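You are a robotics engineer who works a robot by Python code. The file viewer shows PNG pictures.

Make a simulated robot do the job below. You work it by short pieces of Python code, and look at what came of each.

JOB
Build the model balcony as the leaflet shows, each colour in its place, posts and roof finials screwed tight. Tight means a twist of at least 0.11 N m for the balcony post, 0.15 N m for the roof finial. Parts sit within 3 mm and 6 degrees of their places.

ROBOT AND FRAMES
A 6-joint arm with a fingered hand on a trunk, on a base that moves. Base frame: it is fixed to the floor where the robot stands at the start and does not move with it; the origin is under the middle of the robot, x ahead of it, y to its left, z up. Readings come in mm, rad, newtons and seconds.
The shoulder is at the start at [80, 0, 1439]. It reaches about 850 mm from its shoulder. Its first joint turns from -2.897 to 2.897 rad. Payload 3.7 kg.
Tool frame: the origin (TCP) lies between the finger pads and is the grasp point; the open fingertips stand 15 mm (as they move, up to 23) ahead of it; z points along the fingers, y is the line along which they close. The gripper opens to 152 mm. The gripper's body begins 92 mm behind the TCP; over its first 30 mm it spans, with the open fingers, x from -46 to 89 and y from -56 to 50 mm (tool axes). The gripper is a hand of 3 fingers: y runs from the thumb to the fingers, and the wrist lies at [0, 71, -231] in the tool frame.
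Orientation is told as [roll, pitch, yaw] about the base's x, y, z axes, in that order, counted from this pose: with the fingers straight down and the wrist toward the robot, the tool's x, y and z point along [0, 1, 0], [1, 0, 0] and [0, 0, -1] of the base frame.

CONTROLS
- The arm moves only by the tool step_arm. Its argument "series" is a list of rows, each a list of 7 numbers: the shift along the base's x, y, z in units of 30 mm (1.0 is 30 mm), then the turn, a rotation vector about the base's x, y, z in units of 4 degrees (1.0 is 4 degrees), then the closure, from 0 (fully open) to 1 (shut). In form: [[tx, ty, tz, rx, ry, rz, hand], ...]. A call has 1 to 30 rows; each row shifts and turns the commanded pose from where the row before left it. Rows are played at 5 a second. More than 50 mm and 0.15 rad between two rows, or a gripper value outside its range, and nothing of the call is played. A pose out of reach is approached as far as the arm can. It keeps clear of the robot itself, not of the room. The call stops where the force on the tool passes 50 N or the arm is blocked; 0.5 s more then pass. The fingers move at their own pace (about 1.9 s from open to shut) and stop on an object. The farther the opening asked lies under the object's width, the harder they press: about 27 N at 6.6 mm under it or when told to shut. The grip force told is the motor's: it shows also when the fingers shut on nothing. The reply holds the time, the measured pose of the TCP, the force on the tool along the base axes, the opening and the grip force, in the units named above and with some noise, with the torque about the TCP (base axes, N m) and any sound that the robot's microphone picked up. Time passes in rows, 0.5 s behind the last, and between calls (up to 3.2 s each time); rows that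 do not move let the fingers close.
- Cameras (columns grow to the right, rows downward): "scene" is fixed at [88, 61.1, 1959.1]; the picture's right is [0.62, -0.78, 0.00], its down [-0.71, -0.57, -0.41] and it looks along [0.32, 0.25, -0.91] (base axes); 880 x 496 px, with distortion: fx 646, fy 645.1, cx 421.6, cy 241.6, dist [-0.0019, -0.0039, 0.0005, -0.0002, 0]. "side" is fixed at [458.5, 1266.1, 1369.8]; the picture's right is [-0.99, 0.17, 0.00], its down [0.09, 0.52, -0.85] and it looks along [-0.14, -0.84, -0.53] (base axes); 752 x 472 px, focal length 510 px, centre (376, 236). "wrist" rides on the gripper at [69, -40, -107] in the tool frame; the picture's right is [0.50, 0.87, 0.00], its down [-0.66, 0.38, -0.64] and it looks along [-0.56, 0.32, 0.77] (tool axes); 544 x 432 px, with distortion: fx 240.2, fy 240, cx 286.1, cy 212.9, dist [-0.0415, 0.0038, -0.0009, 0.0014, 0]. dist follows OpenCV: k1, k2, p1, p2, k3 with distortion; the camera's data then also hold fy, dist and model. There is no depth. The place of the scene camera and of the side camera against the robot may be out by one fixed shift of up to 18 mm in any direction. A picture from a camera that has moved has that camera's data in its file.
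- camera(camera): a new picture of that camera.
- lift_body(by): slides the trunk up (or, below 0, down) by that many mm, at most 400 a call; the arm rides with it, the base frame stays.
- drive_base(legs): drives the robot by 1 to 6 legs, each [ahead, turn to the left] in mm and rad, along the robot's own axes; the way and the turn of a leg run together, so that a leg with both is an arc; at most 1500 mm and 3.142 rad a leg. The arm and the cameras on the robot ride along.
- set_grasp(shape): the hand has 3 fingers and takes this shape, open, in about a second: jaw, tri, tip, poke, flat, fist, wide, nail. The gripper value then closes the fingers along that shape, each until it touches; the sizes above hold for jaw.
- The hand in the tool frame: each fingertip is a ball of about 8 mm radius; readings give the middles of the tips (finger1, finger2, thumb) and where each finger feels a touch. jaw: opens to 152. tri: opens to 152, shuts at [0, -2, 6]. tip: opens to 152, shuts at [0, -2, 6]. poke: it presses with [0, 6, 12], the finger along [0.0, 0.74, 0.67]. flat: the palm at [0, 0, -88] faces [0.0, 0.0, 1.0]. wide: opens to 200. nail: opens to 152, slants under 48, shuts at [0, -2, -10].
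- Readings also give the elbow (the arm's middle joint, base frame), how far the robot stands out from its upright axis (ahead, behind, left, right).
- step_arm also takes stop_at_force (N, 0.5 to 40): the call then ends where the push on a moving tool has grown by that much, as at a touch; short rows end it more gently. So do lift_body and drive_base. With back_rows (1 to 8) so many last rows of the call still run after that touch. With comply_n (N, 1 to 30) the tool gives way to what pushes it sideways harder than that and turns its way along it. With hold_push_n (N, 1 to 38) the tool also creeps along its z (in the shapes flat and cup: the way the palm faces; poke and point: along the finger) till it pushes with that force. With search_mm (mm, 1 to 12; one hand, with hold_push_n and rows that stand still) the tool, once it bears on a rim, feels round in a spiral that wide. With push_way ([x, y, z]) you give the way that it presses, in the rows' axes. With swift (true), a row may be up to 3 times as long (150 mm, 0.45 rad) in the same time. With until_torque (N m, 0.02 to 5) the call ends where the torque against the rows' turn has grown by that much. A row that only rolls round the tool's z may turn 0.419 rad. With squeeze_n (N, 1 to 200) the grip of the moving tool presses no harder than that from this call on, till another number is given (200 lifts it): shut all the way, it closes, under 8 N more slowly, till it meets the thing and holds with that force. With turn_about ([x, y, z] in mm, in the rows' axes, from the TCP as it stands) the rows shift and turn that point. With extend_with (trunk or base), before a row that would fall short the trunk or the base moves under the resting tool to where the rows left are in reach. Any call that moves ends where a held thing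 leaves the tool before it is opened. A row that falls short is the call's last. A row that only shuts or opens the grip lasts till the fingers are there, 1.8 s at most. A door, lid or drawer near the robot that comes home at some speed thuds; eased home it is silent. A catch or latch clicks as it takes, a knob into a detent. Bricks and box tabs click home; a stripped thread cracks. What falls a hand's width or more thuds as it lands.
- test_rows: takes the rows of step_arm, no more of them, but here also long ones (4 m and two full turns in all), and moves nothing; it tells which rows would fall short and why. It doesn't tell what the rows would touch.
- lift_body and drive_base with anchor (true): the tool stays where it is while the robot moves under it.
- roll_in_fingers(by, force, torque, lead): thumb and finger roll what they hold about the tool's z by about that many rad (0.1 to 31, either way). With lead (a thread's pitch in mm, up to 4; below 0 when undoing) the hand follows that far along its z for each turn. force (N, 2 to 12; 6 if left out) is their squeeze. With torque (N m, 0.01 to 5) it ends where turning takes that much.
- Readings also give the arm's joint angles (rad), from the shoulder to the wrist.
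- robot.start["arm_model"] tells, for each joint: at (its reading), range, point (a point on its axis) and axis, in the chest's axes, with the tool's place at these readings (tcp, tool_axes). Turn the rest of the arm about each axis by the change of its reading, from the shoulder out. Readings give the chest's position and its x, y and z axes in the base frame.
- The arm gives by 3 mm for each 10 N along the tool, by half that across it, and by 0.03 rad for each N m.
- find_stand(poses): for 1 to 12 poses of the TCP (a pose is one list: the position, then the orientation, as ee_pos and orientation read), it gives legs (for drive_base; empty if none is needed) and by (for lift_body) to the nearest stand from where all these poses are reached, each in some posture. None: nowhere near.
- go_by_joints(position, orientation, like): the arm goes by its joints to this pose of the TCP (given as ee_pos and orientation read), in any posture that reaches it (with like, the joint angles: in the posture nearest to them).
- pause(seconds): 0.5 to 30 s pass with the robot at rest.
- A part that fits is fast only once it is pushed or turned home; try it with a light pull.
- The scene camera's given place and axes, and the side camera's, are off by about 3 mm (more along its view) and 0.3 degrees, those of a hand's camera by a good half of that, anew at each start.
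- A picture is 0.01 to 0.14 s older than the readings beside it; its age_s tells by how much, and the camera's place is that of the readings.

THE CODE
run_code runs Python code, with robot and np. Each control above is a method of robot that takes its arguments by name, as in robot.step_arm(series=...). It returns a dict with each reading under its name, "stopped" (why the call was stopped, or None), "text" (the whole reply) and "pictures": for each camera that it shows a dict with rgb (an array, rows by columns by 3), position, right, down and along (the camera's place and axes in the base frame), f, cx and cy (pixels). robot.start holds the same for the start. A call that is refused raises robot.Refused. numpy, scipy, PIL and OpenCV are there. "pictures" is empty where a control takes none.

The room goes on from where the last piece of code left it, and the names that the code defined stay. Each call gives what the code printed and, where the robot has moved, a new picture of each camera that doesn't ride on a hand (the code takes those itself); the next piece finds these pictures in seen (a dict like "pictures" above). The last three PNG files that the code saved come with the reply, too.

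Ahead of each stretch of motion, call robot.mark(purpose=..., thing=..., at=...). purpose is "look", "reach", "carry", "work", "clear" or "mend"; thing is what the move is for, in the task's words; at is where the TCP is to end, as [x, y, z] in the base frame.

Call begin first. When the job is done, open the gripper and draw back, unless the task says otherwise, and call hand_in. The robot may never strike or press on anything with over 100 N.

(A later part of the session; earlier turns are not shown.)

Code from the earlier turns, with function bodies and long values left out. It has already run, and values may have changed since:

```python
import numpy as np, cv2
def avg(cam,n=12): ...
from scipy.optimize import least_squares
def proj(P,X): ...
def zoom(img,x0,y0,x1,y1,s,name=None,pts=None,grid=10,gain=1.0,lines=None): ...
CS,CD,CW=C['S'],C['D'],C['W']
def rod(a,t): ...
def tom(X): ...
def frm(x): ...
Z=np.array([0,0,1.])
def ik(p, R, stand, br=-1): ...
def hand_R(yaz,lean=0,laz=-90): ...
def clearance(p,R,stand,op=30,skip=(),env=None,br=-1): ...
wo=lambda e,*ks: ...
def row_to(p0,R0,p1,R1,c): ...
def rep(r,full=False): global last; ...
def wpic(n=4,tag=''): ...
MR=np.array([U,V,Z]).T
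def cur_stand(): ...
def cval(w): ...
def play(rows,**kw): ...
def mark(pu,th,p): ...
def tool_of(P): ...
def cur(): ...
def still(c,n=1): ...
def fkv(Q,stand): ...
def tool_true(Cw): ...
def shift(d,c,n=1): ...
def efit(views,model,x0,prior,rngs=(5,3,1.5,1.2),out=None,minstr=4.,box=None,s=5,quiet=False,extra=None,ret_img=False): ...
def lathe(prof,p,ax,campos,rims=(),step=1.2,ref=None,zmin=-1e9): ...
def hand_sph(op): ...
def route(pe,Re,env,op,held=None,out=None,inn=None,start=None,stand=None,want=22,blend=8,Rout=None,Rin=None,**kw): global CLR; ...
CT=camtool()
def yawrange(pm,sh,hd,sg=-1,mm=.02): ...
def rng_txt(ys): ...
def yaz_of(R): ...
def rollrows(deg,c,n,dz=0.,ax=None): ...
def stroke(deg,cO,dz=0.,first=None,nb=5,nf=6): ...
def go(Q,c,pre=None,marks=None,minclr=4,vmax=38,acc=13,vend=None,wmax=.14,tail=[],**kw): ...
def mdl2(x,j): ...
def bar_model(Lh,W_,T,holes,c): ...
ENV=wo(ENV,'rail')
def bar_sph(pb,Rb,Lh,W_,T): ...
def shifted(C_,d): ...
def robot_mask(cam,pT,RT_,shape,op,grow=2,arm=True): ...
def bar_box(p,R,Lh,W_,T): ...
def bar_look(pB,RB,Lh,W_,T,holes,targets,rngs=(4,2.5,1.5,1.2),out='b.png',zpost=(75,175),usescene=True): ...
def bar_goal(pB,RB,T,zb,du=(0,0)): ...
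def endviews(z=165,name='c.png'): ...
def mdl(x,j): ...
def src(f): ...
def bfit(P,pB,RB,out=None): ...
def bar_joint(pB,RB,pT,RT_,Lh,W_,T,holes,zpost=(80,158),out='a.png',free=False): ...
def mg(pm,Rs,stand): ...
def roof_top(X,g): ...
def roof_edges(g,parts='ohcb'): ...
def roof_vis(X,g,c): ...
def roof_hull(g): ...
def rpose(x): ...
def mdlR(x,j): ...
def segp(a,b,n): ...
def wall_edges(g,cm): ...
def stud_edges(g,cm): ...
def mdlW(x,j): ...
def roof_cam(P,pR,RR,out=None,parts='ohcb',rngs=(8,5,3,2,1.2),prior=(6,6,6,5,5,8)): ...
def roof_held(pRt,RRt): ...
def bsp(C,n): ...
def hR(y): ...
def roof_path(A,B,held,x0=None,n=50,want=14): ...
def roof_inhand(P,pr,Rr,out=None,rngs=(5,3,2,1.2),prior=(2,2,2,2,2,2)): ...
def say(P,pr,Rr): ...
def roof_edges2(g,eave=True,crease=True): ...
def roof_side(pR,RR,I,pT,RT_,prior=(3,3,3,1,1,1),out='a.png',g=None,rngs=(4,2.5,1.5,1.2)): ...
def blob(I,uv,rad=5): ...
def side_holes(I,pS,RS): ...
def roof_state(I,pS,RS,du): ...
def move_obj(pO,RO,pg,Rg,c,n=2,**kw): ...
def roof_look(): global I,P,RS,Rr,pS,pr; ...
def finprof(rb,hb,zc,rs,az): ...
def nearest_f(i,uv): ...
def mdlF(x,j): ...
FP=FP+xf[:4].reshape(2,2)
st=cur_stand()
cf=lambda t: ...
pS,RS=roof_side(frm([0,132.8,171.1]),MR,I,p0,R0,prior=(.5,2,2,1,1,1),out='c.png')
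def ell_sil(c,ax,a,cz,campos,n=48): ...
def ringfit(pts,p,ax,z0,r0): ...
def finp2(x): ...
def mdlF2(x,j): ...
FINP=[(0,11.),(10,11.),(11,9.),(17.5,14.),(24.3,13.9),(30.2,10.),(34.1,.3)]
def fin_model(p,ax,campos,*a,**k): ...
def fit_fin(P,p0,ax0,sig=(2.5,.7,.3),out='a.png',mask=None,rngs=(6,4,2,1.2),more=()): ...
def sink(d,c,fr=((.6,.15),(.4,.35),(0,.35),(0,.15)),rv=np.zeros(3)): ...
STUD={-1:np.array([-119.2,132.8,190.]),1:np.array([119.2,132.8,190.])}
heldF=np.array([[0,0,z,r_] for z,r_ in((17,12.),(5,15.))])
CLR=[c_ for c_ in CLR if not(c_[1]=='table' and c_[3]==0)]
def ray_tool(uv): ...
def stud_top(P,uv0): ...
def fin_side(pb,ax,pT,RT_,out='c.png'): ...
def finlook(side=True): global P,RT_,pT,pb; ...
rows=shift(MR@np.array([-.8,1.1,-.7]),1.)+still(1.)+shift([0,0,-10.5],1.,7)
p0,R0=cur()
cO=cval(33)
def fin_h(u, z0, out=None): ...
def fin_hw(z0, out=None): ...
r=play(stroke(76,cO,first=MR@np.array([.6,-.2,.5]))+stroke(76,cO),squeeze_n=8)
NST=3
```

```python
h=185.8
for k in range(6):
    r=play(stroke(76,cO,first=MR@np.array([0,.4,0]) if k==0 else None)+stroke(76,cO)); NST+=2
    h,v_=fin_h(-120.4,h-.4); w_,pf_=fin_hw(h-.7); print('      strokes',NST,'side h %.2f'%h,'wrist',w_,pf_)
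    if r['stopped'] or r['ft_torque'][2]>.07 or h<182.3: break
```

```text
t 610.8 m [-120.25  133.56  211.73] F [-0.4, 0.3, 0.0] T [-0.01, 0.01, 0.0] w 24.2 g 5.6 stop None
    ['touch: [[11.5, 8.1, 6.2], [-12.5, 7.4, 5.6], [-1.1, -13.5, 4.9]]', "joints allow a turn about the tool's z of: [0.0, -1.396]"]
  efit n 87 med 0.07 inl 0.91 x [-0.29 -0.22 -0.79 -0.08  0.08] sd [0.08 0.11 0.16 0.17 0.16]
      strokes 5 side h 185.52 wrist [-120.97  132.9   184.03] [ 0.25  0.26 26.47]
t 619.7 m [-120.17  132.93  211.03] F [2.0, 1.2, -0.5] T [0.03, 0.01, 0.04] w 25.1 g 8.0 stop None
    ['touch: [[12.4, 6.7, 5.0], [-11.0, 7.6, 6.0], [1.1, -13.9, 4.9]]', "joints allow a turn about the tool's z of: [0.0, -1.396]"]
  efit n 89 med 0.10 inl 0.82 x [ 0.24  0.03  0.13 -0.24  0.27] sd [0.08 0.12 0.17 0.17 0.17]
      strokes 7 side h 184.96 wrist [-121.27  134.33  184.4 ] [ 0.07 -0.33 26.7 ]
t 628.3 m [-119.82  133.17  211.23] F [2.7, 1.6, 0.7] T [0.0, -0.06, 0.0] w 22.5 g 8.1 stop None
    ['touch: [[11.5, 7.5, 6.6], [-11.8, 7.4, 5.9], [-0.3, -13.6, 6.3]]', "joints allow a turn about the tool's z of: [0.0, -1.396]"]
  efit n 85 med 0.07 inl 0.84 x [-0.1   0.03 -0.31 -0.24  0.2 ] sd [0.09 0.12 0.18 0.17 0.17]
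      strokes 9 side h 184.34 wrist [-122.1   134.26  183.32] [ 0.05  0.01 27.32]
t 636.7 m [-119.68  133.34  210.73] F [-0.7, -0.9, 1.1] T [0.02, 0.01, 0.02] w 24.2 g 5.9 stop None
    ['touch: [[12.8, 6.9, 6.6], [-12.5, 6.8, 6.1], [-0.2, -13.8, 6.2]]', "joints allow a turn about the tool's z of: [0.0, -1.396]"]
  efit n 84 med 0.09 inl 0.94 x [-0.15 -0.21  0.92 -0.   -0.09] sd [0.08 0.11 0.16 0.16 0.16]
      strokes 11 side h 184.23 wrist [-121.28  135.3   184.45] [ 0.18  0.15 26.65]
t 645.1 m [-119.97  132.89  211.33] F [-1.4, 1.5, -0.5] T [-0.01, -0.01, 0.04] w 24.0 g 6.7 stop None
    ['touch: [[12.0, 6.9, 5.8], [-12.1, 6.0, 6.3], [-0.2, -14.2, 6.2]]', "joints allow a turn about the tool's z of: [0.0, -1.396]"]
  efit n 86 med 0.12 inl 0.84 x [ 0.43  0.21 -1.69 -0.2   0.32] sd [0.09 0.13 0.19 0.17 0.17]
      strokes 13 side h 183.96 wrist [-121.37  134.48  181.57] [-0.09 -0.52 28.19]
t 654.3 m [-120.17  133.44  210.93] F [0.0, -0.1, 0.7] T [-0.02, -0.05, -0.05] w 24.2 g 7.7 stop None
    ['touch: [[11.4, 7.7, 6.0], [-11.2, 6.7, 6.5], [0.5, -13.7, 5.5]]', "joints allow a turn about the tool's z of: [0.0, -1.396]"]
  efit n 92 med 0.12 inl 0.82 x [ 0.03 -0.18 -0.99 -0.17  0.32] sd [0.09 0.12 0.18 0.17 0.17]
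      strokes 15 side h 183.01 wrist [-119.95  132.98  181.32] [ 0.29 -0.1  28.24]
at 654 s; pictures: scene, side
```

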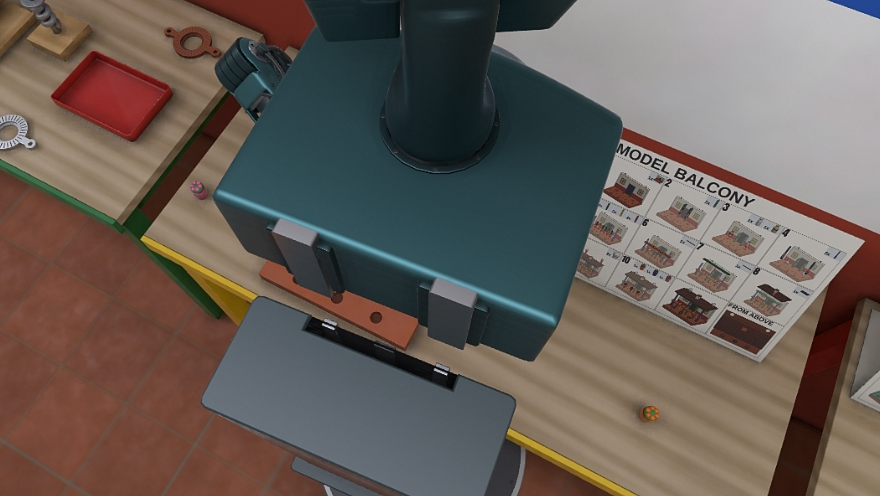

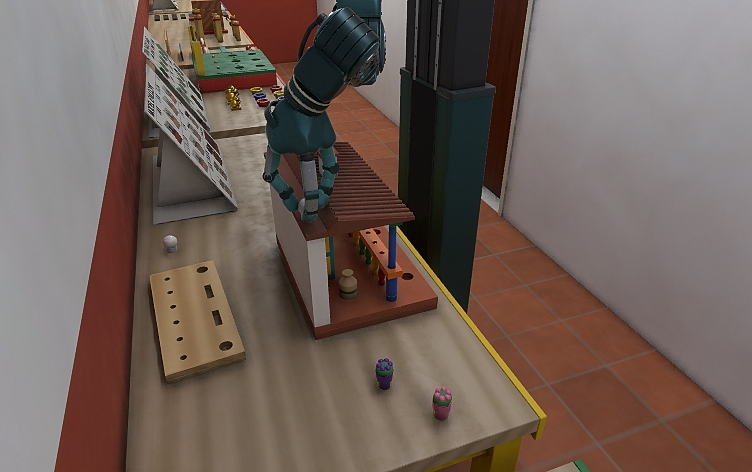

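```python
def guard_strokes(deg,cO,nmax,T=.09,sq=18,n=8,first=None,nb=5):
    global NST
    for k in range(nmax):
        rows=still(cO)+(shift(first,cO) if (k==0 and first is not None) else [])+rollrows(deg,cO,nb)+still(1.,1)
        r=play(rows,squeeze_n=sq); o0=r['orientation'][2]
        r=play([[0,0,0,0,0,-deg/n/4,1.]]*n,until_torque=T); NST+=1
        d=np.degrees((r['orientation'][2]-o0+np.pi)%(2*np.pi)-np.pi); print('   stroke',NST,'turned %.1f'%d)
        if r['stopped'] or r['ft_torque'][2]>.07: break
    return r,d
r=play(stroke(76,cO,first=MR@np.array([0,0,-.6]))+stroke(76,cO)); NST+=2
h,v_=fin_h(-120.4,h-.2); print(NST,h)
if r['ft_torque'][2]<.07:
    r,d=guard_strokes(76,cO,4)
    print(fin_h(-120.4,h-.8,'a.png'))
```

```text
t 663.7 m [-119.97  133.4   210.83] F [1.5, -1.1, -2.1] T [-0.02, 0.01, 0.03] w 23.8 g 7.6 stop None
    ['touch: [[11.3, 7.0, 5.7], [-11.5, 7.6, 5.8], [-0.5, -14.2, 6.2]]', "joints allow a turn about the tool's z of: [0.0, -1.396]"]
17 182.70026160160307
t 667.1 m [-120.09  132.81  211.13] F [-0.2, -0.2, -0.6] T [-0.02, 0.02, 0.02] w 24.5 g 17.6 stop None
    ['touch: [[12.9, 7.3, 6.2], [-11.7, 5.9, 6.6], [0.2, -13.9, 5.0]]', "joints allow a turn about the tool's z of: [1.396, 0.0]"]
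t 669.1 m [-120.09  133.32  211.03] F [-0.4, -0.9, -1.0] T [0.03, -0.02, 0.0] w 24.5 g 17.8 stop None
    ['touch: [[12.9, 6.6, 6.1], [-11.5, 7.1, 6.2], [-0.4, -14.0, 4.3]]', "joints allow a turn about the tool's z of: [0.0, -1.396]"]
   stroke 18 turned -76.2
t 672.2 m [-121.66  132.62  211.83] F [-0.4, -0.8, -0.7] T [-0.01, -0.02, -0.04] w 23.6 g 12.9 stop None
    ['touch: [[13.7, 7.1, 6.3], [-10.6, 6.3, 6.0], [-0.1, -13.4, 6.2]]', "joints allow a turn about the tool's z of: [1.396, 0.0]"]
t 675.1 m [-120.91  133.29  211.93] F [1.4, 0.4, 0.3] T [-0.01, 0.01, -0.04] w 23.0 g 12.9 stop None
    ['touch: [[12.4, 6.7, 5.8], [-10.2, 6.3, 6.1], [0.2, -13.3, 6.2]]', "joints allow a turn about the tool's z of: [0.0, -1.396]"]
   stroke 19 turned -75.9
t 678.5 m [-121.66  134.15  212.83] F [0.2, 0.1, -0.1] T [0.01, -0.03, 0.03] w 23.0 g 12.8 stop None
    ['touch: [[13.3, 6.9, 5.9], [-10.6, 5.8, 6.3], [0.3, -13.9, 6.1]]', "joints allow a turn about the tool's z of: [1.396, 0.0]"]
t 681.0 m [-121.95  133.19  211.83] F [1.2, 1.0, -0.3] T [0.01, 0.01, 0.12] w 23.1 g 17.9 stop stopped in row 8: the torque grew by the amount asked; the commanded pose is now the measured one
    ['touch: [[12.3, 6.8, 6.2], [-11.0, 5.8, 5.1], [0.2, -14.5, 5.7]]', "joints allow a turn about the tool's z of: [0.0, -1.396]", 'stopped in row 8: the torque grew by the amount asked; the commanded pose is now the measured one']
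   stroke 20 turned -76.0
(np.float64(182.24395141396658), np.float64(133.75937442929418))
at 681 s; pictures: scene, side, a.png
```

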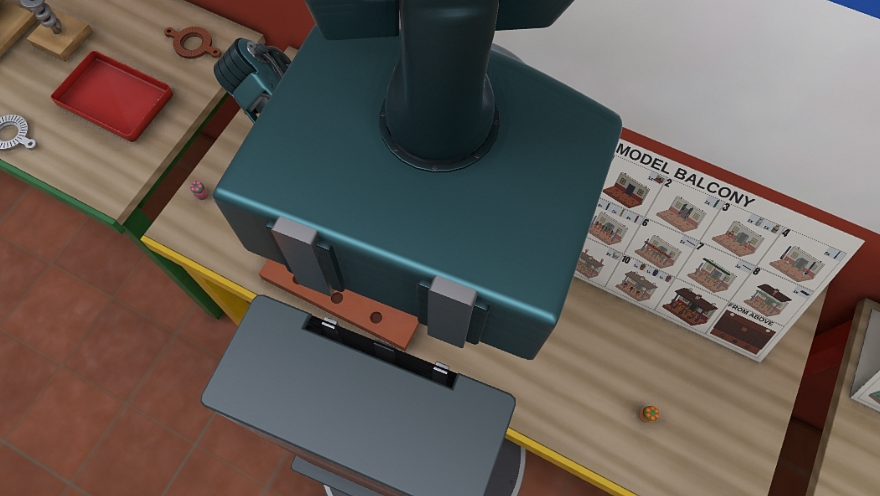

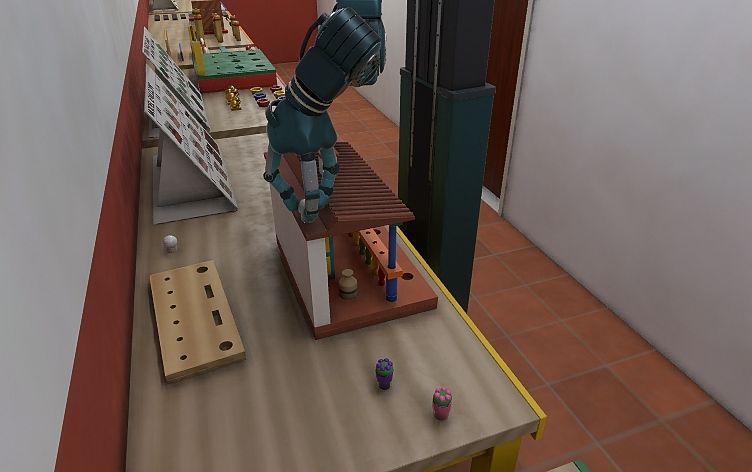

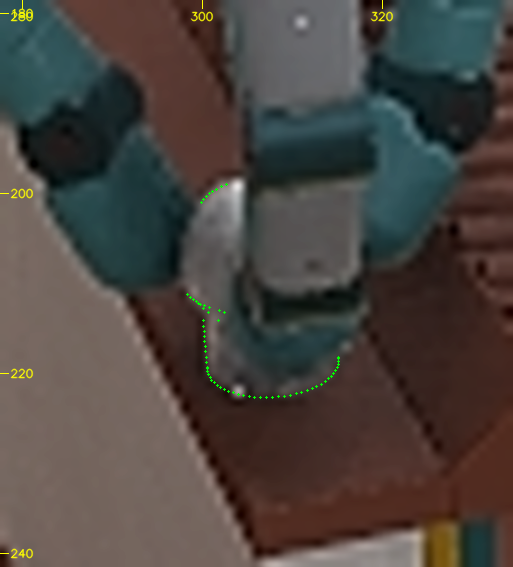

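```python
r=play(still(cO)+shift(MR@np.array([1.,0,-1.2]),cO)+rollrows(55,cO,4)+still(1.,2),squeeze_n=24); o0=r['orientation'][2]; T0=r['ft_torque'][2]
r=play([[0,0,0,0,0,-3/4,1.]]*18,until_torque=.19)
print('turned',np.degrees((r['orientation'][2]-o0+np.pi)%(2*np.pi)-np.pi),r['fingertips'])
```

```text
t 684.8 m [-120.5   133.3   212.23] F [-2.0, -1.4, 0.6] T [0.03, 0.03, 0.02] w 24.7 g 16.3 stop None
    ['mean force: [0.01, -0.1, 0.32]', 'touch: [[10.6, 5.7, 5.4], [-11.4, 7.0, 7.1], [0.8, -14.5, 5.8]]', "joints allow a turn about the tool's z of: [0.873, -0.524]"]
t 687.2 m [-120.78  132.95  211.93] F [-1.8, -0.4, 0.4] T [-0.01, -0.01, 0.08] w 24.7 g 23.7 stop stopped in row 6: the torque grew by the amount asked; the commanded pose is now the measured one
    ['touch: [[11.7, 5.9, 5.0], [-11.9, 7.0, 6.4], [-0.5, -14.8, 5.4]]', "joints allow a turn about the tool's z of: [0.698, -0.698]", 'stopped in row 6: the torque grew by the amount asked; the commanded pose is now the measured one']
turned -13.865578642165922 [[15.7, 9.1, 5.0], [-15.4, 9.4, 6.6], [0.2, -19.7, 4.9]]
at 687 s; pictures: scene, side
```

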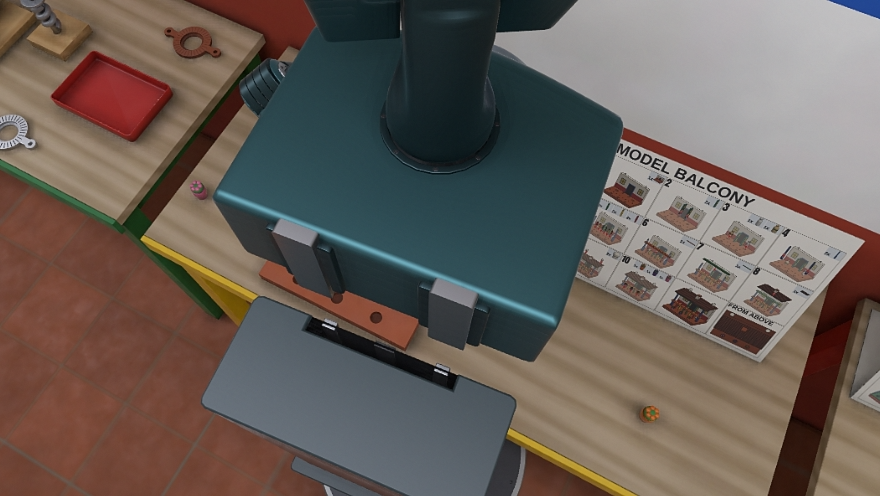

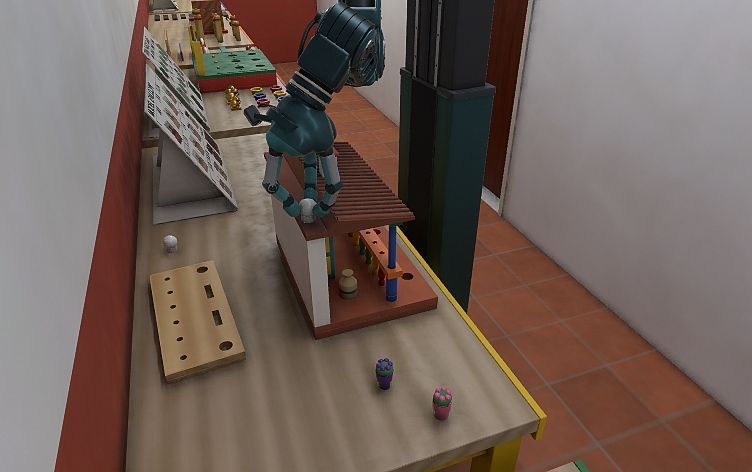

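```python
r=play([[0,0,0,0,0,-3/4,1.]]*4+still(1.,2),until_torque=.2)
print([l for l in r['text'].split('\n') if 'torque' in l or 'sound' in l or 'heard' in l],yaz_of(cur()[1]))
```

```text
t 689.3 m [-120.9   132.87  211.83] F [-0.3, 0.2, 0.3] T [0.03, 0.01, 0.16] w 25.4 g 23.9 stop stopped in row 5: the torque grew by the amount asked; the commanded pose is now the measured one
    ['touch: [[12.2, 6.2, 5.4], [-12.3, 6.7, 5.6], [0.4, -14.9, 5.2]]', "joints allow a turn about the tool's z of: [0.524, -0.873]", 'stopped in row 5: the torque grew by the amount asked; the commanded pose is now the measured one']
['ft_torque: [0.03, 0.01, 0.16]', 'stopped in row 5: the torque grew by the amount asked; the commanded pose is now the measured one'] -93.08772442063214
at 689 s; pictures: scene, side
```

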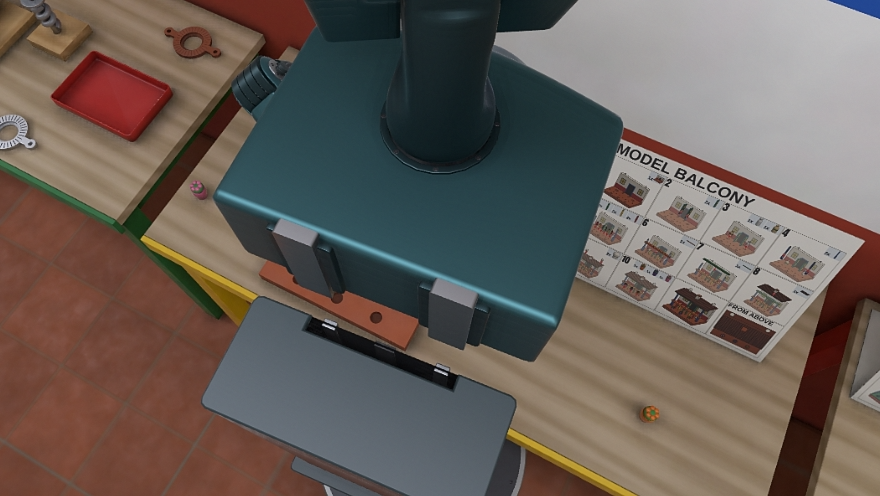

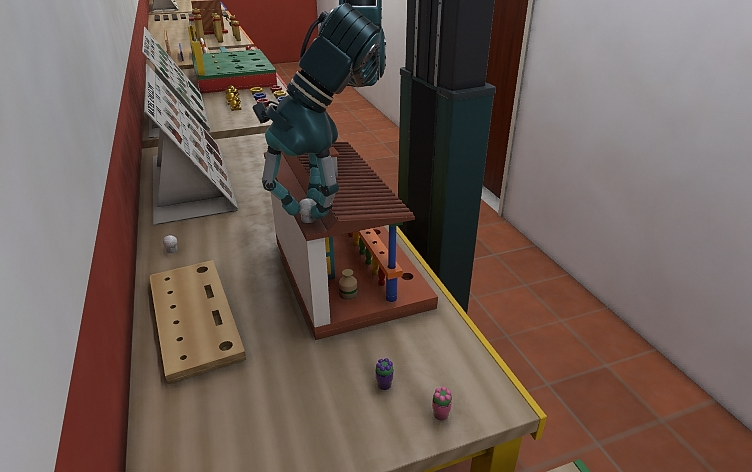

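```python
ENV['FinL']=('c',(-119.2,132.8),14.2,180,216); st=cur_stand(); p0,R0=cur()
OFF=MR@np.array([.5,-2.,.5])
for y in(-135,-130,-125,-120):
    q,D,o=clearance(frm(np.r_[FP[0],-1.5])-OFF,hand_R(y),st,40,env=wo(ENV,'fin0','table')); print(y,round(D,1),q,[(float(a),b,c) for a,b,c in o[:3]])
RF=hand_R(-127); pF=frm(np.r_[FP[0],-1.]); pH=pF+Z*34-OFF
print(robot.test_rows(series=[[float(x) for x in row_to(p0,R0,pH+Z*100,RF,.5)],[0,0,-136/30,0,0,0,.5]])['text'].split('\n')[0])
Q=route(pH,RF,ENV,38,out=Z*26,inn=-Z*25,want=22,vias=[[[-100,160,250],[0,230,225],[120,300,150],[200,350,85]]])
pp,RR_,_,_=fkv(Q,st); print([tom(pp[i]).round().tolist()+[round(yaz_of(RR_[i]))] for i in range(0,len(Q),len(Q)//9)])
```

```text
-135 607.1 [-0.08  0.62  0.24 -1.   -0.67 -1.44] [(16.8, 'leaf4', 'cam'), (17.5, 'leaf3', 'cam'), (18.8, 'roomwall', 'fing')]
-130 603.9 [-0.07  0.53  0.44 -0.89 -0.68 -1.65] [(15.3, 'leaf4', 'cam'), (15.7, 'roomwall', 'fing'), (16.0, 'leaf3', 'cam')]
-125 601.0 [-0.06  0.49  0.52 -0.84 -0.64 -1.79] [(12.8, 'roomwall', 'fing'), (14.4, 'leaf4', 'cam'), (15.1, 'leaf3', 'cam')]
-120 598.3 [-0.05  0.46  0.58 -0.78 -0.6  -1.92] [(10.3, 'roomwall', 'fing'), (14.2, 'leaf4', 'cam'), (14.9, 'leaf3', 'cam')]
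every row is in reach
   cost 115
  clear: [(-1.0, 'Roof2', 'fing', 0.0), (1.7, 'FinL', 'fing', 0.0), (13.5, 'fin0', 'fing', 1.0), (13.7, 'Roof', 'fing', 0.0), (14.0, 'roomwall', 'fing', 0.97), (14.3, 'leaf5', 'cam', 0.96)]
  q min [-1.09  0.14  0.88 -0.67 -1.81 -2.21] max [-0.07  0.37  1.88 -0.59 -0.84 -1.99] margin 0.19
  length 519 top 254
[[-121.0, 131.0, 210.0, -93], [-104.0, 147.0, 254.0, -97], [-59.0, 185.0, 241.0, -102], [-14.0, 215.0, 217.0, -106], [30.0, 242.0, 186.0, -110], [71.0, 269.0, 152.0, -114], [113.0, 300.0, 122.0, -118], [159.0, 331.0, 98.0, -122], [204.0, 357.0, 71.0, -126]]
at 689 s; pictures: scene, side
```

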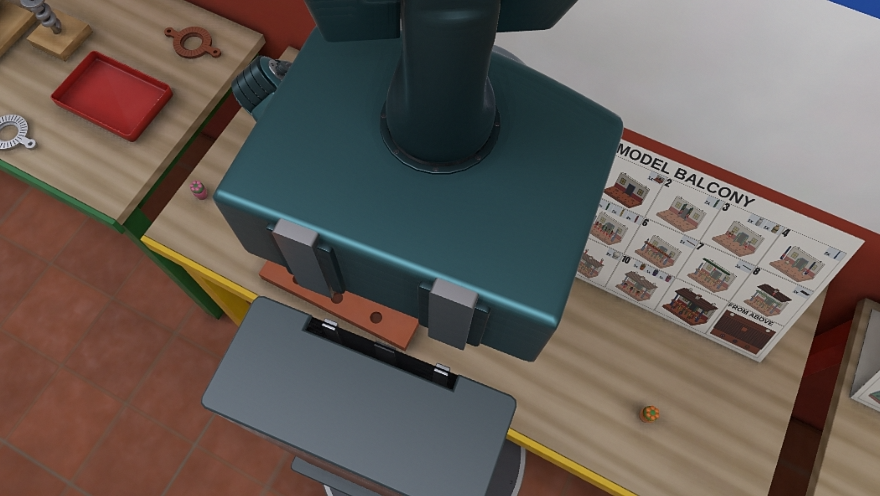

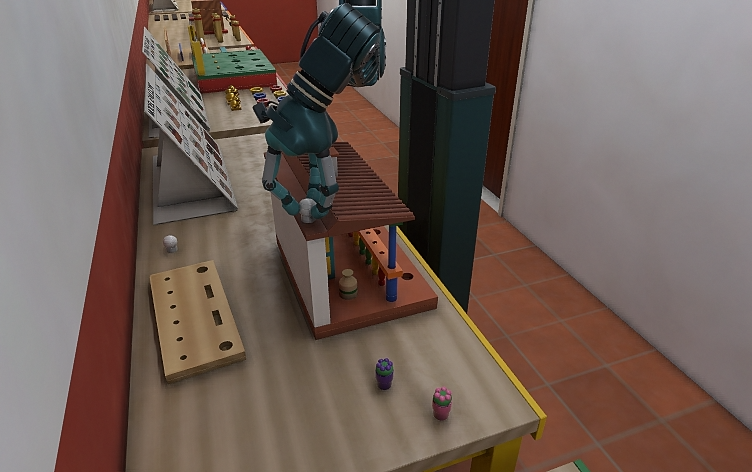

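```python
RF=hand_R(-125)
Q=route(pH,RF,ENV,38,out=Z*26,inn=-Z*25,want=22,vias=[[[-100,160,250],[0,230,225],[120,300,150],[200,350,85]]])
CLR=[c_ for c_ in CLR if c_[3]>.03]
r=go(Q,lambda t:cval(34) if t<.1 else cval(40),pre=(('clear','roof finial',p0+Z*26),still(cval(34),2)),marks=('reach','roof finial',pF),minclr=8)
P=wpic(6,'over fin0'); zoom(P['rgb'],0,0,544,432,2,'b.png',grid=50)
p0,R0=tool_of(P); pf,af=fit_fin(P,R0.T@(frm(np.r_[FP[0],-27.8])-p0-OFF),R0.T@Z,sig=(2.5,.7,.15),out='a.png',rngs=(8,5,3,1.5,1.2))
print('finial',tom(p0+R0@pf),'hand',tom(p0),pf,last['trunk travel left (down, up)'])
```

```text
cost 114
  clear: [(-1.0, 'Roof2', 'fing', 0.0), (1.7, 'FinL', 'fing', 0.0), (12.9, 'roomwall', 'fing', 0.96), (13.5, 'fin0', 'fing', 1.0), (13.7, 'Roof', 'fing', 0.0), (14.0, 'leaf5', 'cam', 0.96)]
  q min [-1.09  0.14  0.89 -0.67 -1.81 -2.22] max [-0.06  0.37  1.89 -0.58 -0.82 -2.04] margin 0.20
  length 519 top 254
17 rows: every row is in reach
t 690.7 m [-120.    131.26  209.93] F [0.4, 0.1, 0.1] T [-0.01, 0.0, -0.02] w 33.8 g 0.1 stop None
    ['mean force: [0.05, -0.06, 0.3]', "joints allow a turn about the tool's z of: [0.524, -0.873]"]
t 694.5 m [215.24 361.67  33.33] F [-0.1, 0.4, 0.2] T [0.04, -0.03, 0.02] w 40.1 g 0.0 stop None
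    ["joints allow a turn about the tool's z of: [0.698, -0.524]"]
  efit n 120 med 0.34 inl 0.64 x [-2.27  2.7  -6.47  0.13  0.02] sd [0.11 0.14 0.3  0.14 0.14]
finial [209.51 361.19 -34.77] hand [215.65 361.56  32.16] [-4.74  3.75 66.94] [-831.0, 9.0]
at 695 s; pictures: scene, side, b.png, a.png
```

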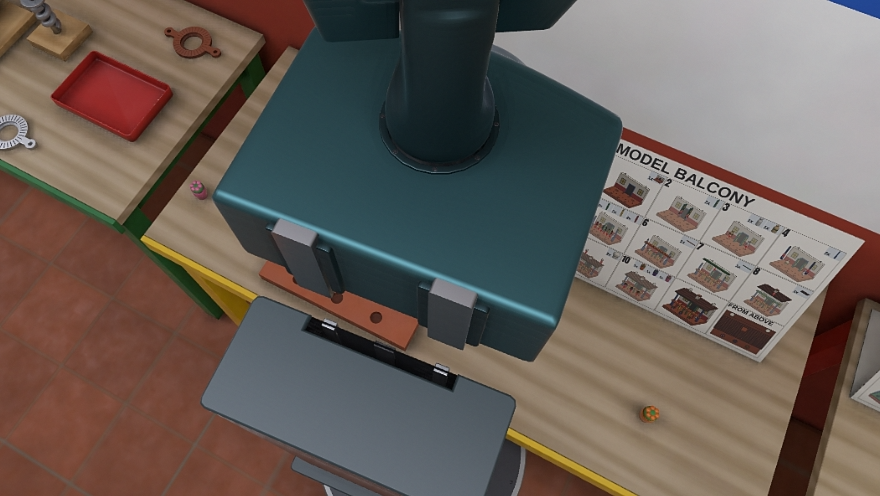

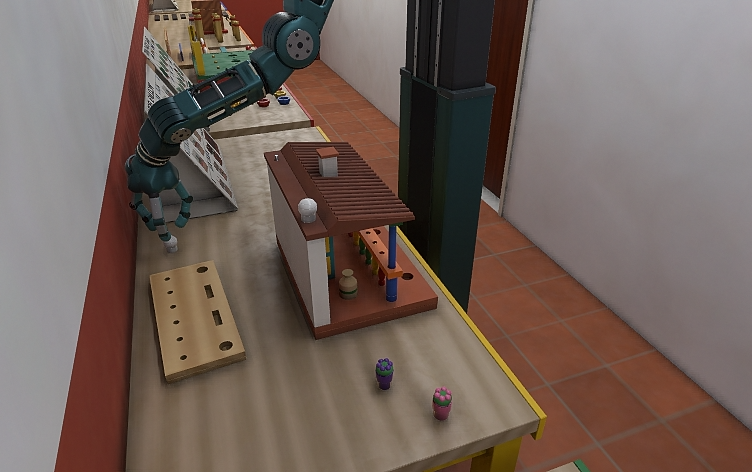

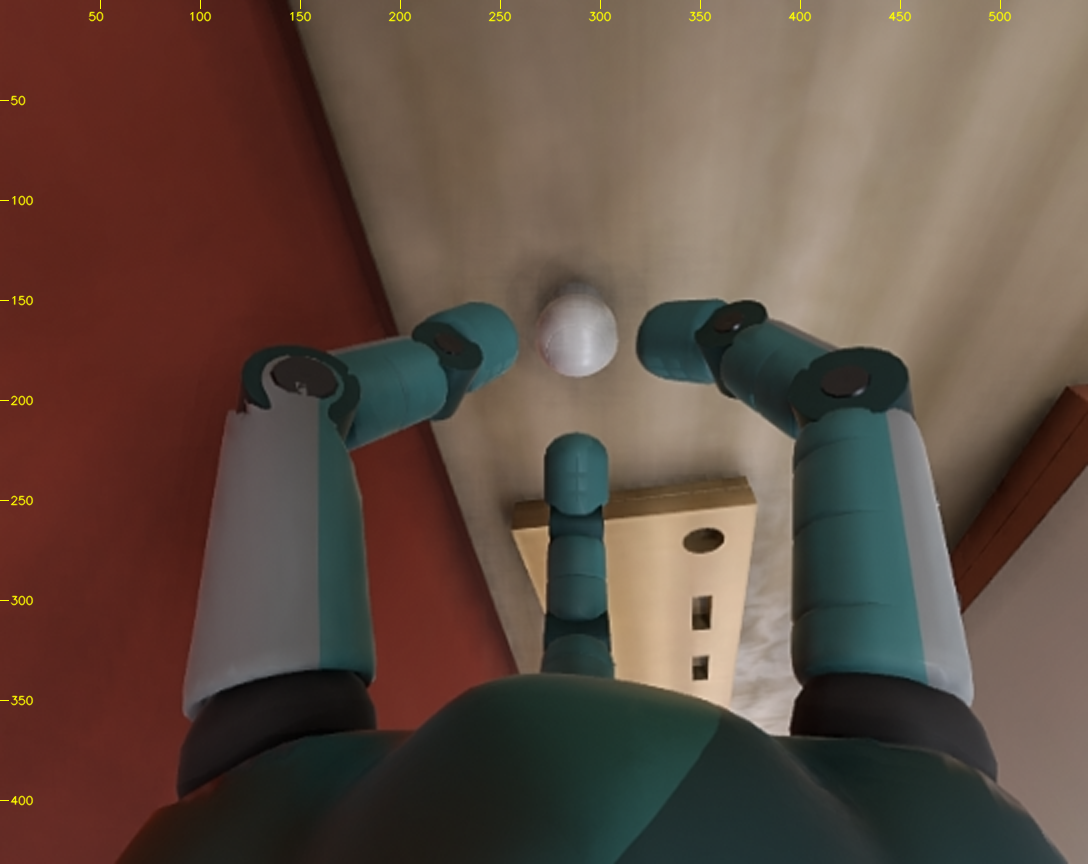

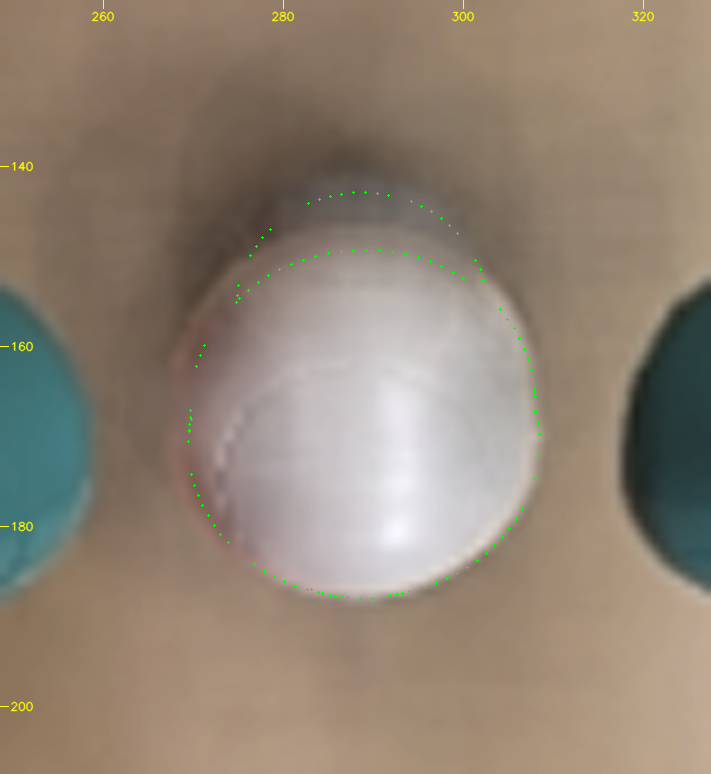

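```python
pf,af=fit_fin(P,R0.T@(frm([213.5,361.2,-28.0])-p0),R0.T@Z,sig=(2.5,.05,.05),out=None,rngs=(3,2,1.2))
print('finial',tom(p0+R0@pf)); d=R0@pf+Z*26.3; print(MR.T@d)
r=play(sink(d,cval(40))+still(1.,3),squeeze_n=10); print(r['fingertips'],r['trunk travel left (down, up)'])
P=wpic(4); p0,R0=tool_of(P); pf,af=fit_fin(P,np.array([0,0,26.5]),R0.T@Z,sig=(1.5,1,1),out='a.png'); print('in tool',pf,af)
```

```text
efit n 134 med 0.26 inl 0.84 x [ 0.94 -0.53  0.02  0.02 -0.04] sd [0.04 0.04 0.05 0.05 0.05]
finial [214.46 361.67 -27.98]
[ -1.19   0.11 -33.84]
t 697.2 m [211.89 361.73  -0.07] F [0.1, 0.7, -0.5] T [0.05, -0.03, -0.03] w 25.8 g 10.0 stop None
    ['mean force: [-0.03, -0.07, 0.45]', 'touch: [[13.4, 7.2, 5.0], [-11.2, 6.6, 6.1], [-0.3, -15.0, 5.0]]', "joints allow a turn about the tool's z of: [0.175, -0.349]"]
[[17.6, 10.0, 4.9], [-16.0, 8.9, 6.3], [0.0, -19.9, 6.4]] [-831.0, 9.0]
  efit n 90 med 0.14 inl 0.96 x [ 1.48 -2.22  1.86  1.65 -1.67] sd [0.08 0.12 0.17 0.29 0.23]
in tool [ 1.61 -0.87 24.62] [ 0.03 -0.03 -1.  ]
at 697 s; pictures: scene, side, a.png
```

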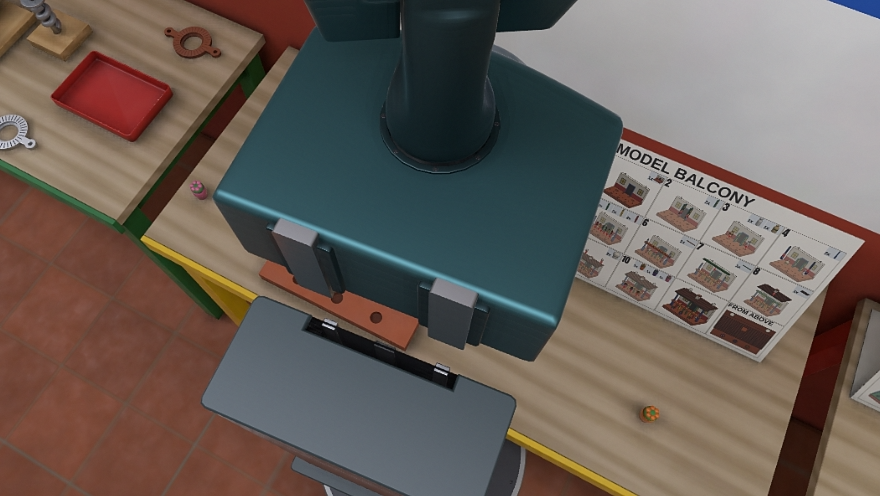

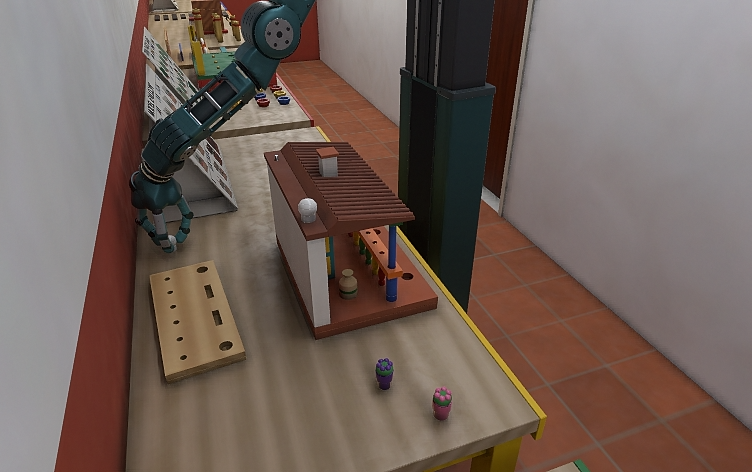

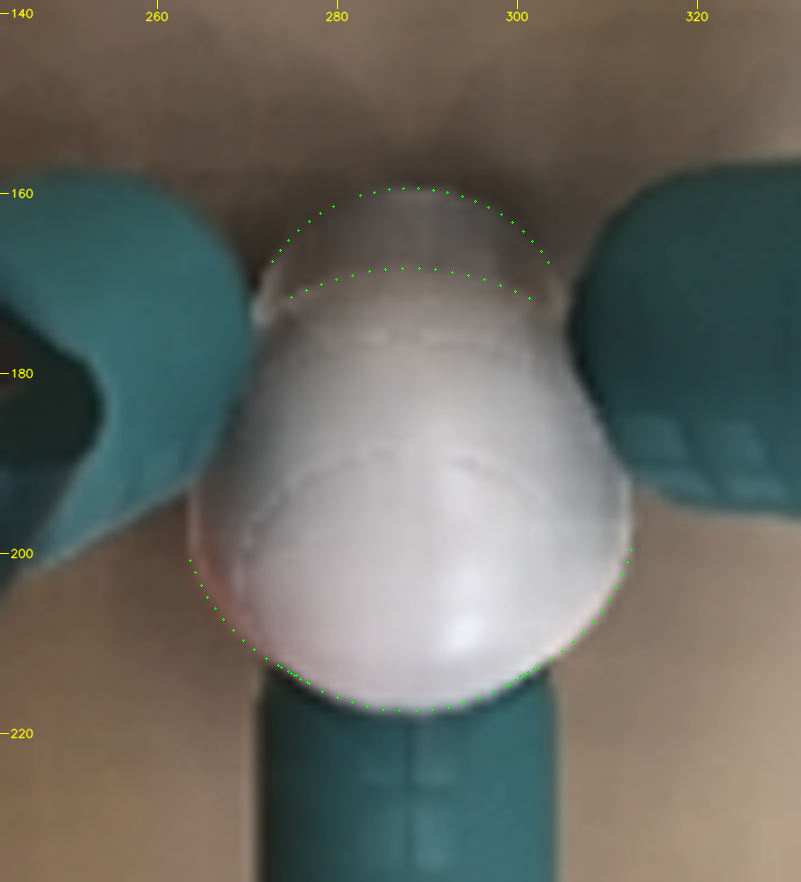

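```python
ENV.pop('fin0'); st=cur_stand(); OFF=MR@np.array([1.,0,1.])
for z_ in (246,212): print(z_,rng_txt(yawrange([119.2,132.8,z_],*st,mm=.0)),rng_txt(yawrange([119.2,132.8,z_],*st,mm=.04)))
Rs=hand_R(-75); pH=frm(STUD[1]+[0,0,30+26.3])-OFF
mark('carry','roof finial',frm(STUD[1]+[0,0,22]))
Q=route(pH,Rs,ENV,26,heldF,out=Z*25+MR@np.array([0,-3.,0]),inn=-Z*8,want=25,vias=[[[205,340,90],[180,280,170],[150,205,240],[124,150,264]]])
pp,RR_,_,_=fkv(Q,st); print([tom(pp[i]).round().tolist()+[round(yaz_of(RR_[i]))] for i in range(0,len(Q),len(Q)//8)])
CLR=[c_ for c_ in CLR if not(c_[1]=='table' and c_[3]<.02)]
r=go(Q,1.,minclr=8)
P=wpic(6,'fin over right stud'); zoom(P['rgb'],0,0,544,432,2,'b.png',grid=50,gain=1.2)
pf,af=fit_fin(P,pf,af,sig=(1,1,1.5),out='a.png'); print('in tool',pf,af)
```

```text
246 [(-126, -72, 54)] [(-122, -74, 48)]
212 [(-138, -70, 68)] [(-134, -72, 62)]
   cost 85
  clear: [(-4.5, 'table', 'held', 0.0), (8.8, 'table', 'fing', 0.0), (14.0, 'roomwall', 'fing', 0.0), (15.0, 'leaf4', 'cam', 0.01), (15.3, 'leaf5', 'cam', 0.13), (15.9, 'leaf3', 'cam', 0.0)]
  q min [-0.47 -0.25  0.51 -0.84 -1.63 -2.91] max [-0.06  0.49  2.49 -0.19 -0.64 -1.78] margin 0.08
  length 369 top 250
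[[212.0, 362.0, -2.0, -125], [212.0, 360.0, 20.0, -125], [208.0, 349.0, 50.0, -123], [196.0, 324.0, 83.0, -120], [180.0, 286.0, 117.0, -115], [165.0, 247.0, 154.0, -108], [152.0, 209.0, 194.0, -100], [133.0, 170.0, 229.0, -90], [118.0, 133.0, 248.0, -75]]
15 rows: every row is in reach
t 700.7 m [120.23 133.07 246.43] F [-0.2, 0.5, 0.1] T [0.02, -0.02, -0.02] w 25.9 g 10.2 stop None
    ['touch: [[12.9, 7.6, 4.6], [-10.9, 6.2, 5.5], [-0.3, -14.7, 4.8]]', "joints allow a turn about the tool's z of: [0.873, 0.0]"]
  efit n 90 med 0.12 inl 1.00 x [ 0.25 -0.07  0.25 -0.72  0.1 ] sd [0.07 0.1  0.17 0.28 0.23]
in tool [ 1.72 -1.4  24.38] [ 0.03 -0.02 -1.  ]
at 701 s; pictures: scene, side, b.png, a.png
```

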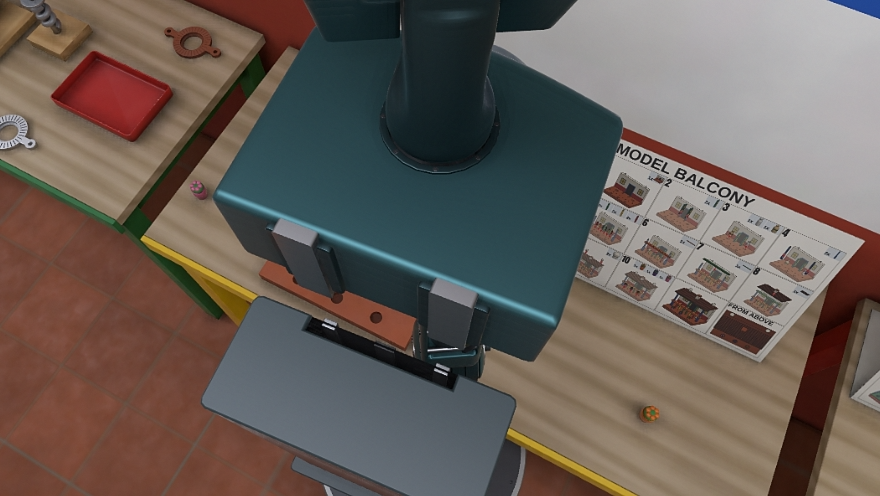

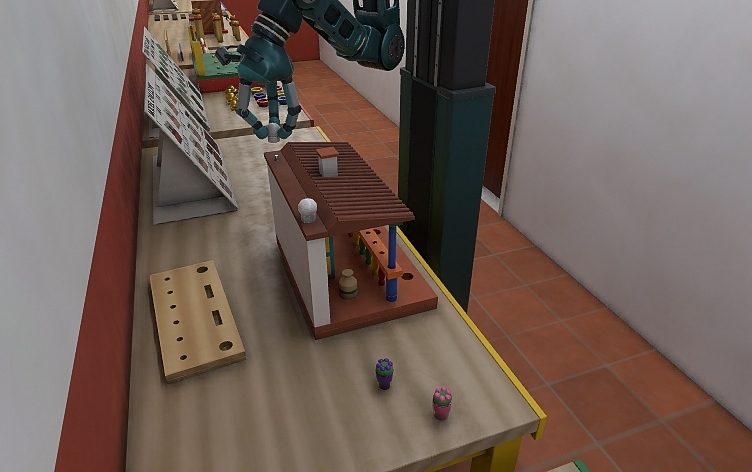

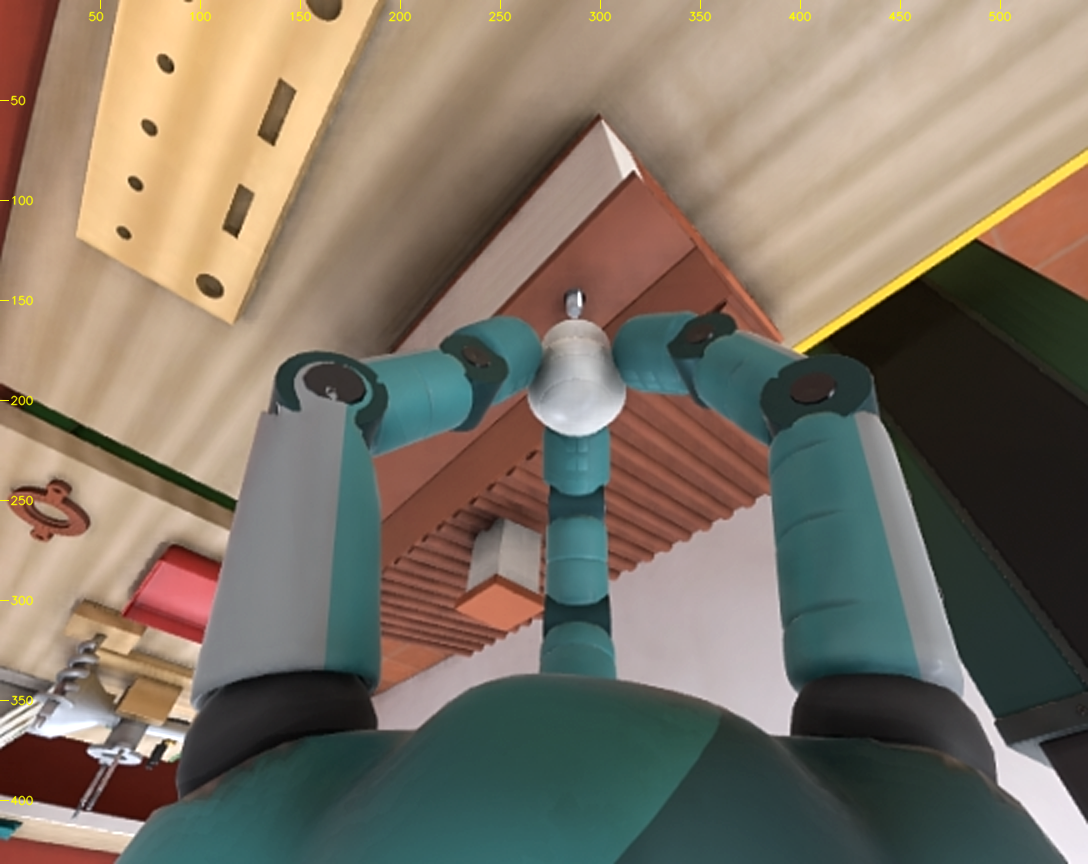

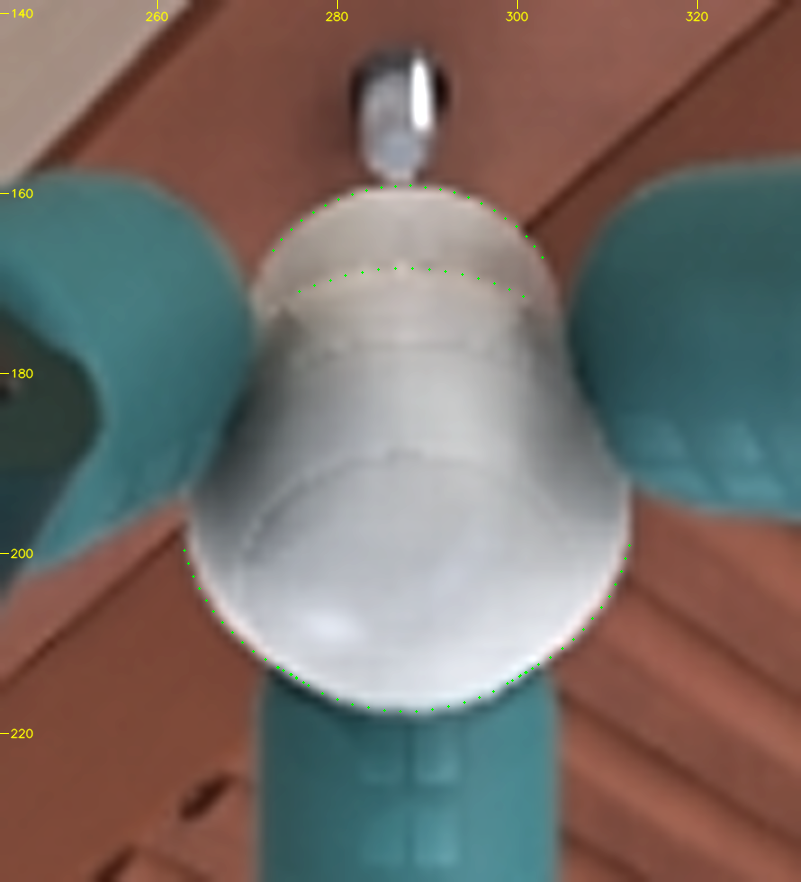

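```python
pfb=np.array([.7,-.75,26.])
p0,R0=tool_of(P); uv=stud_top(P,(286.5,155.3))
cc=roof_cam(P,pS,RS,'a.png',parts='ocb',rngs=(6,4,2,1.2)); pT,RT_=tool_true(cc); print('by roof: hand',tom(pT),'reported',tom(p0))
for uv_ in (uv,(286.5,155.3)):
    d=RT_@ray_tool(uv_); c0=pT+RT_@CT['position']
    for zt in(190,191): print(zt,'stud by roof frame',tom(c0+d*((frm([0,0,zt])[2]-c0[2])/d[2])))
pb=pT+RT_@pfb; pb2=fin_side(pb,-RT_[:,2],pT,RT_); print('finial bottom by roof',tom(pb),'side',tom(pb2))
```

```text
stud top px [286.31 157.84   2.25]
  efit n 126 med 0.24 inl 0.75 x [-1.17 -0.19 -0.32 12.81 -6.1   2.92] sd [0.2  0.25 0.21 1.01 1.16 0.82]
by roof: hand [117.58 131.73 244.56] reported [118.67 132.17 244.73]
190 stud by roof frame [115.42 131.83 190.  ]
191 stud by roof frame [115.79 132.19 191.  ]
190 stud by roof frame [116.97 133.19 190.  ]
191 stud by roof frame [117.34 133.54 191.  ]
  efit n 109 med 0.16 inl 0.91 x [1.62 2.47] sd [0.09 0.09]
finial bottom by roof [117.78 132.75 218.56] side [117.78 134.36 221.03]
at 701 s; pictures: a.png, c.png
```

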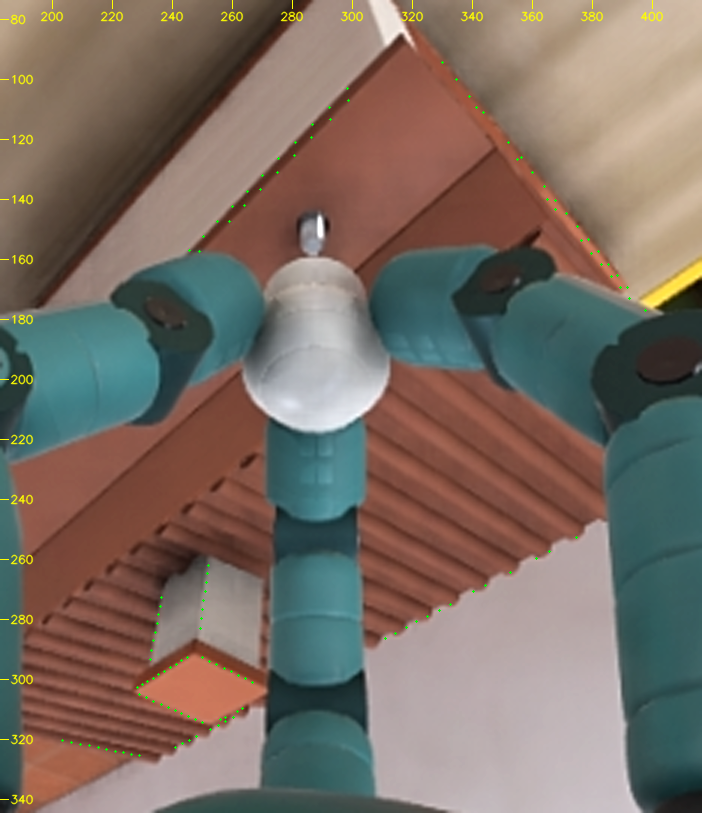

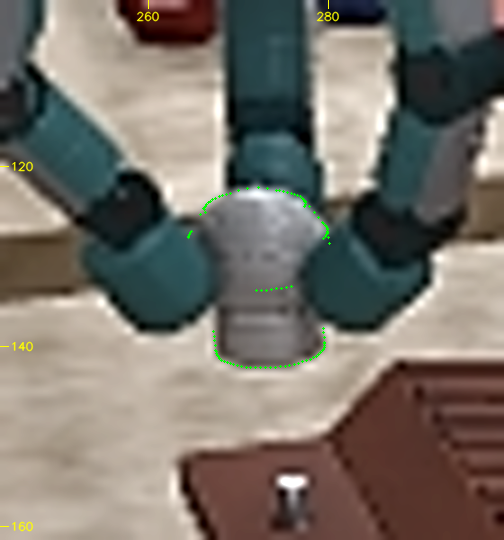

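```python
d=MR.T@R0@ray_tool((286.5,155.4)); cam_rel=MR.T@R0@(CT['position']-pfb); sr=tom(pb2)-tom(CD['position']); sr/=sr[0]; stud=np.array([119.2,132.9,190.])
def res(x):
    b=tom(pb2)+sr*x[0]; c=b+cam_rel; hit=c+d*(stud[2]-c[2])/d[2]; return (hit-stud)[:2]
s_=least_squares(res,[0.]); bF=tom(pb2)+sr*s_.x[0]; print('finial bottom',bF,'residual',s_.fun,'reported',tom(p0+R0@pfb),'ee',tom(last['ee_pos']))
dm=np.r_[stud[:2]-bF[:2],194.-bF[2]]; print(dm)
P_h=P; tl=np.degrees(np.cross(R0[:,2],-Z))/4; print(tl*4)
r=play(sink(MR@dm,1.,((.6,.25),(.4,.45),(0,.3)),tl))
P=wpic(6); p1,R1=tool_of(P); est=bF+MR.T@(p1+R1@pfb-p0-R0@pfb); print('by arm',est,'ee',tom(last['ee_pos']))
pb3=fin_side(frm(est),-R1[:,2],frm(est)-R1@pfb,R1); print('side',tom(pb3))
zoom(P['rgb'],180,60,420,260,4,'b.png',grid=20,gain=1.2)
```

```text
finial bottom [120.28 133.97 220.05] residual [0.01 0.69] reported [119.18 132.96 218.73] ee [120.23 133.07 246.43]
[ -1.08  -1.07 -26.05]
[ 0.09 -0.23  0.  ]
t 701.8 m [116.56 130.04 219.63] F [-0.8, -0.5, 0.5] T [-0.02, 0.0, 0.02] w 25.8 g 10.2 stop None
    ['touch: [[13.4, 6.5, 5.4], [-11.1, 6.2, 6.2], [-0.2, -15.0, 5.7]]', "joints allow a turn about the tool's z of: [1.047, 0.0]"]
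by arm [119.03 133.1  193.56] ee [116.56 130.04 219.63]
  efit n 111 med 0.24 inl 0.86 x [-1.77 -0.53] sd [0.09 0.1 ]
side [119.03 131.34 193.03]
at 702 s; pictures: scene, side, c.png, b.png
```

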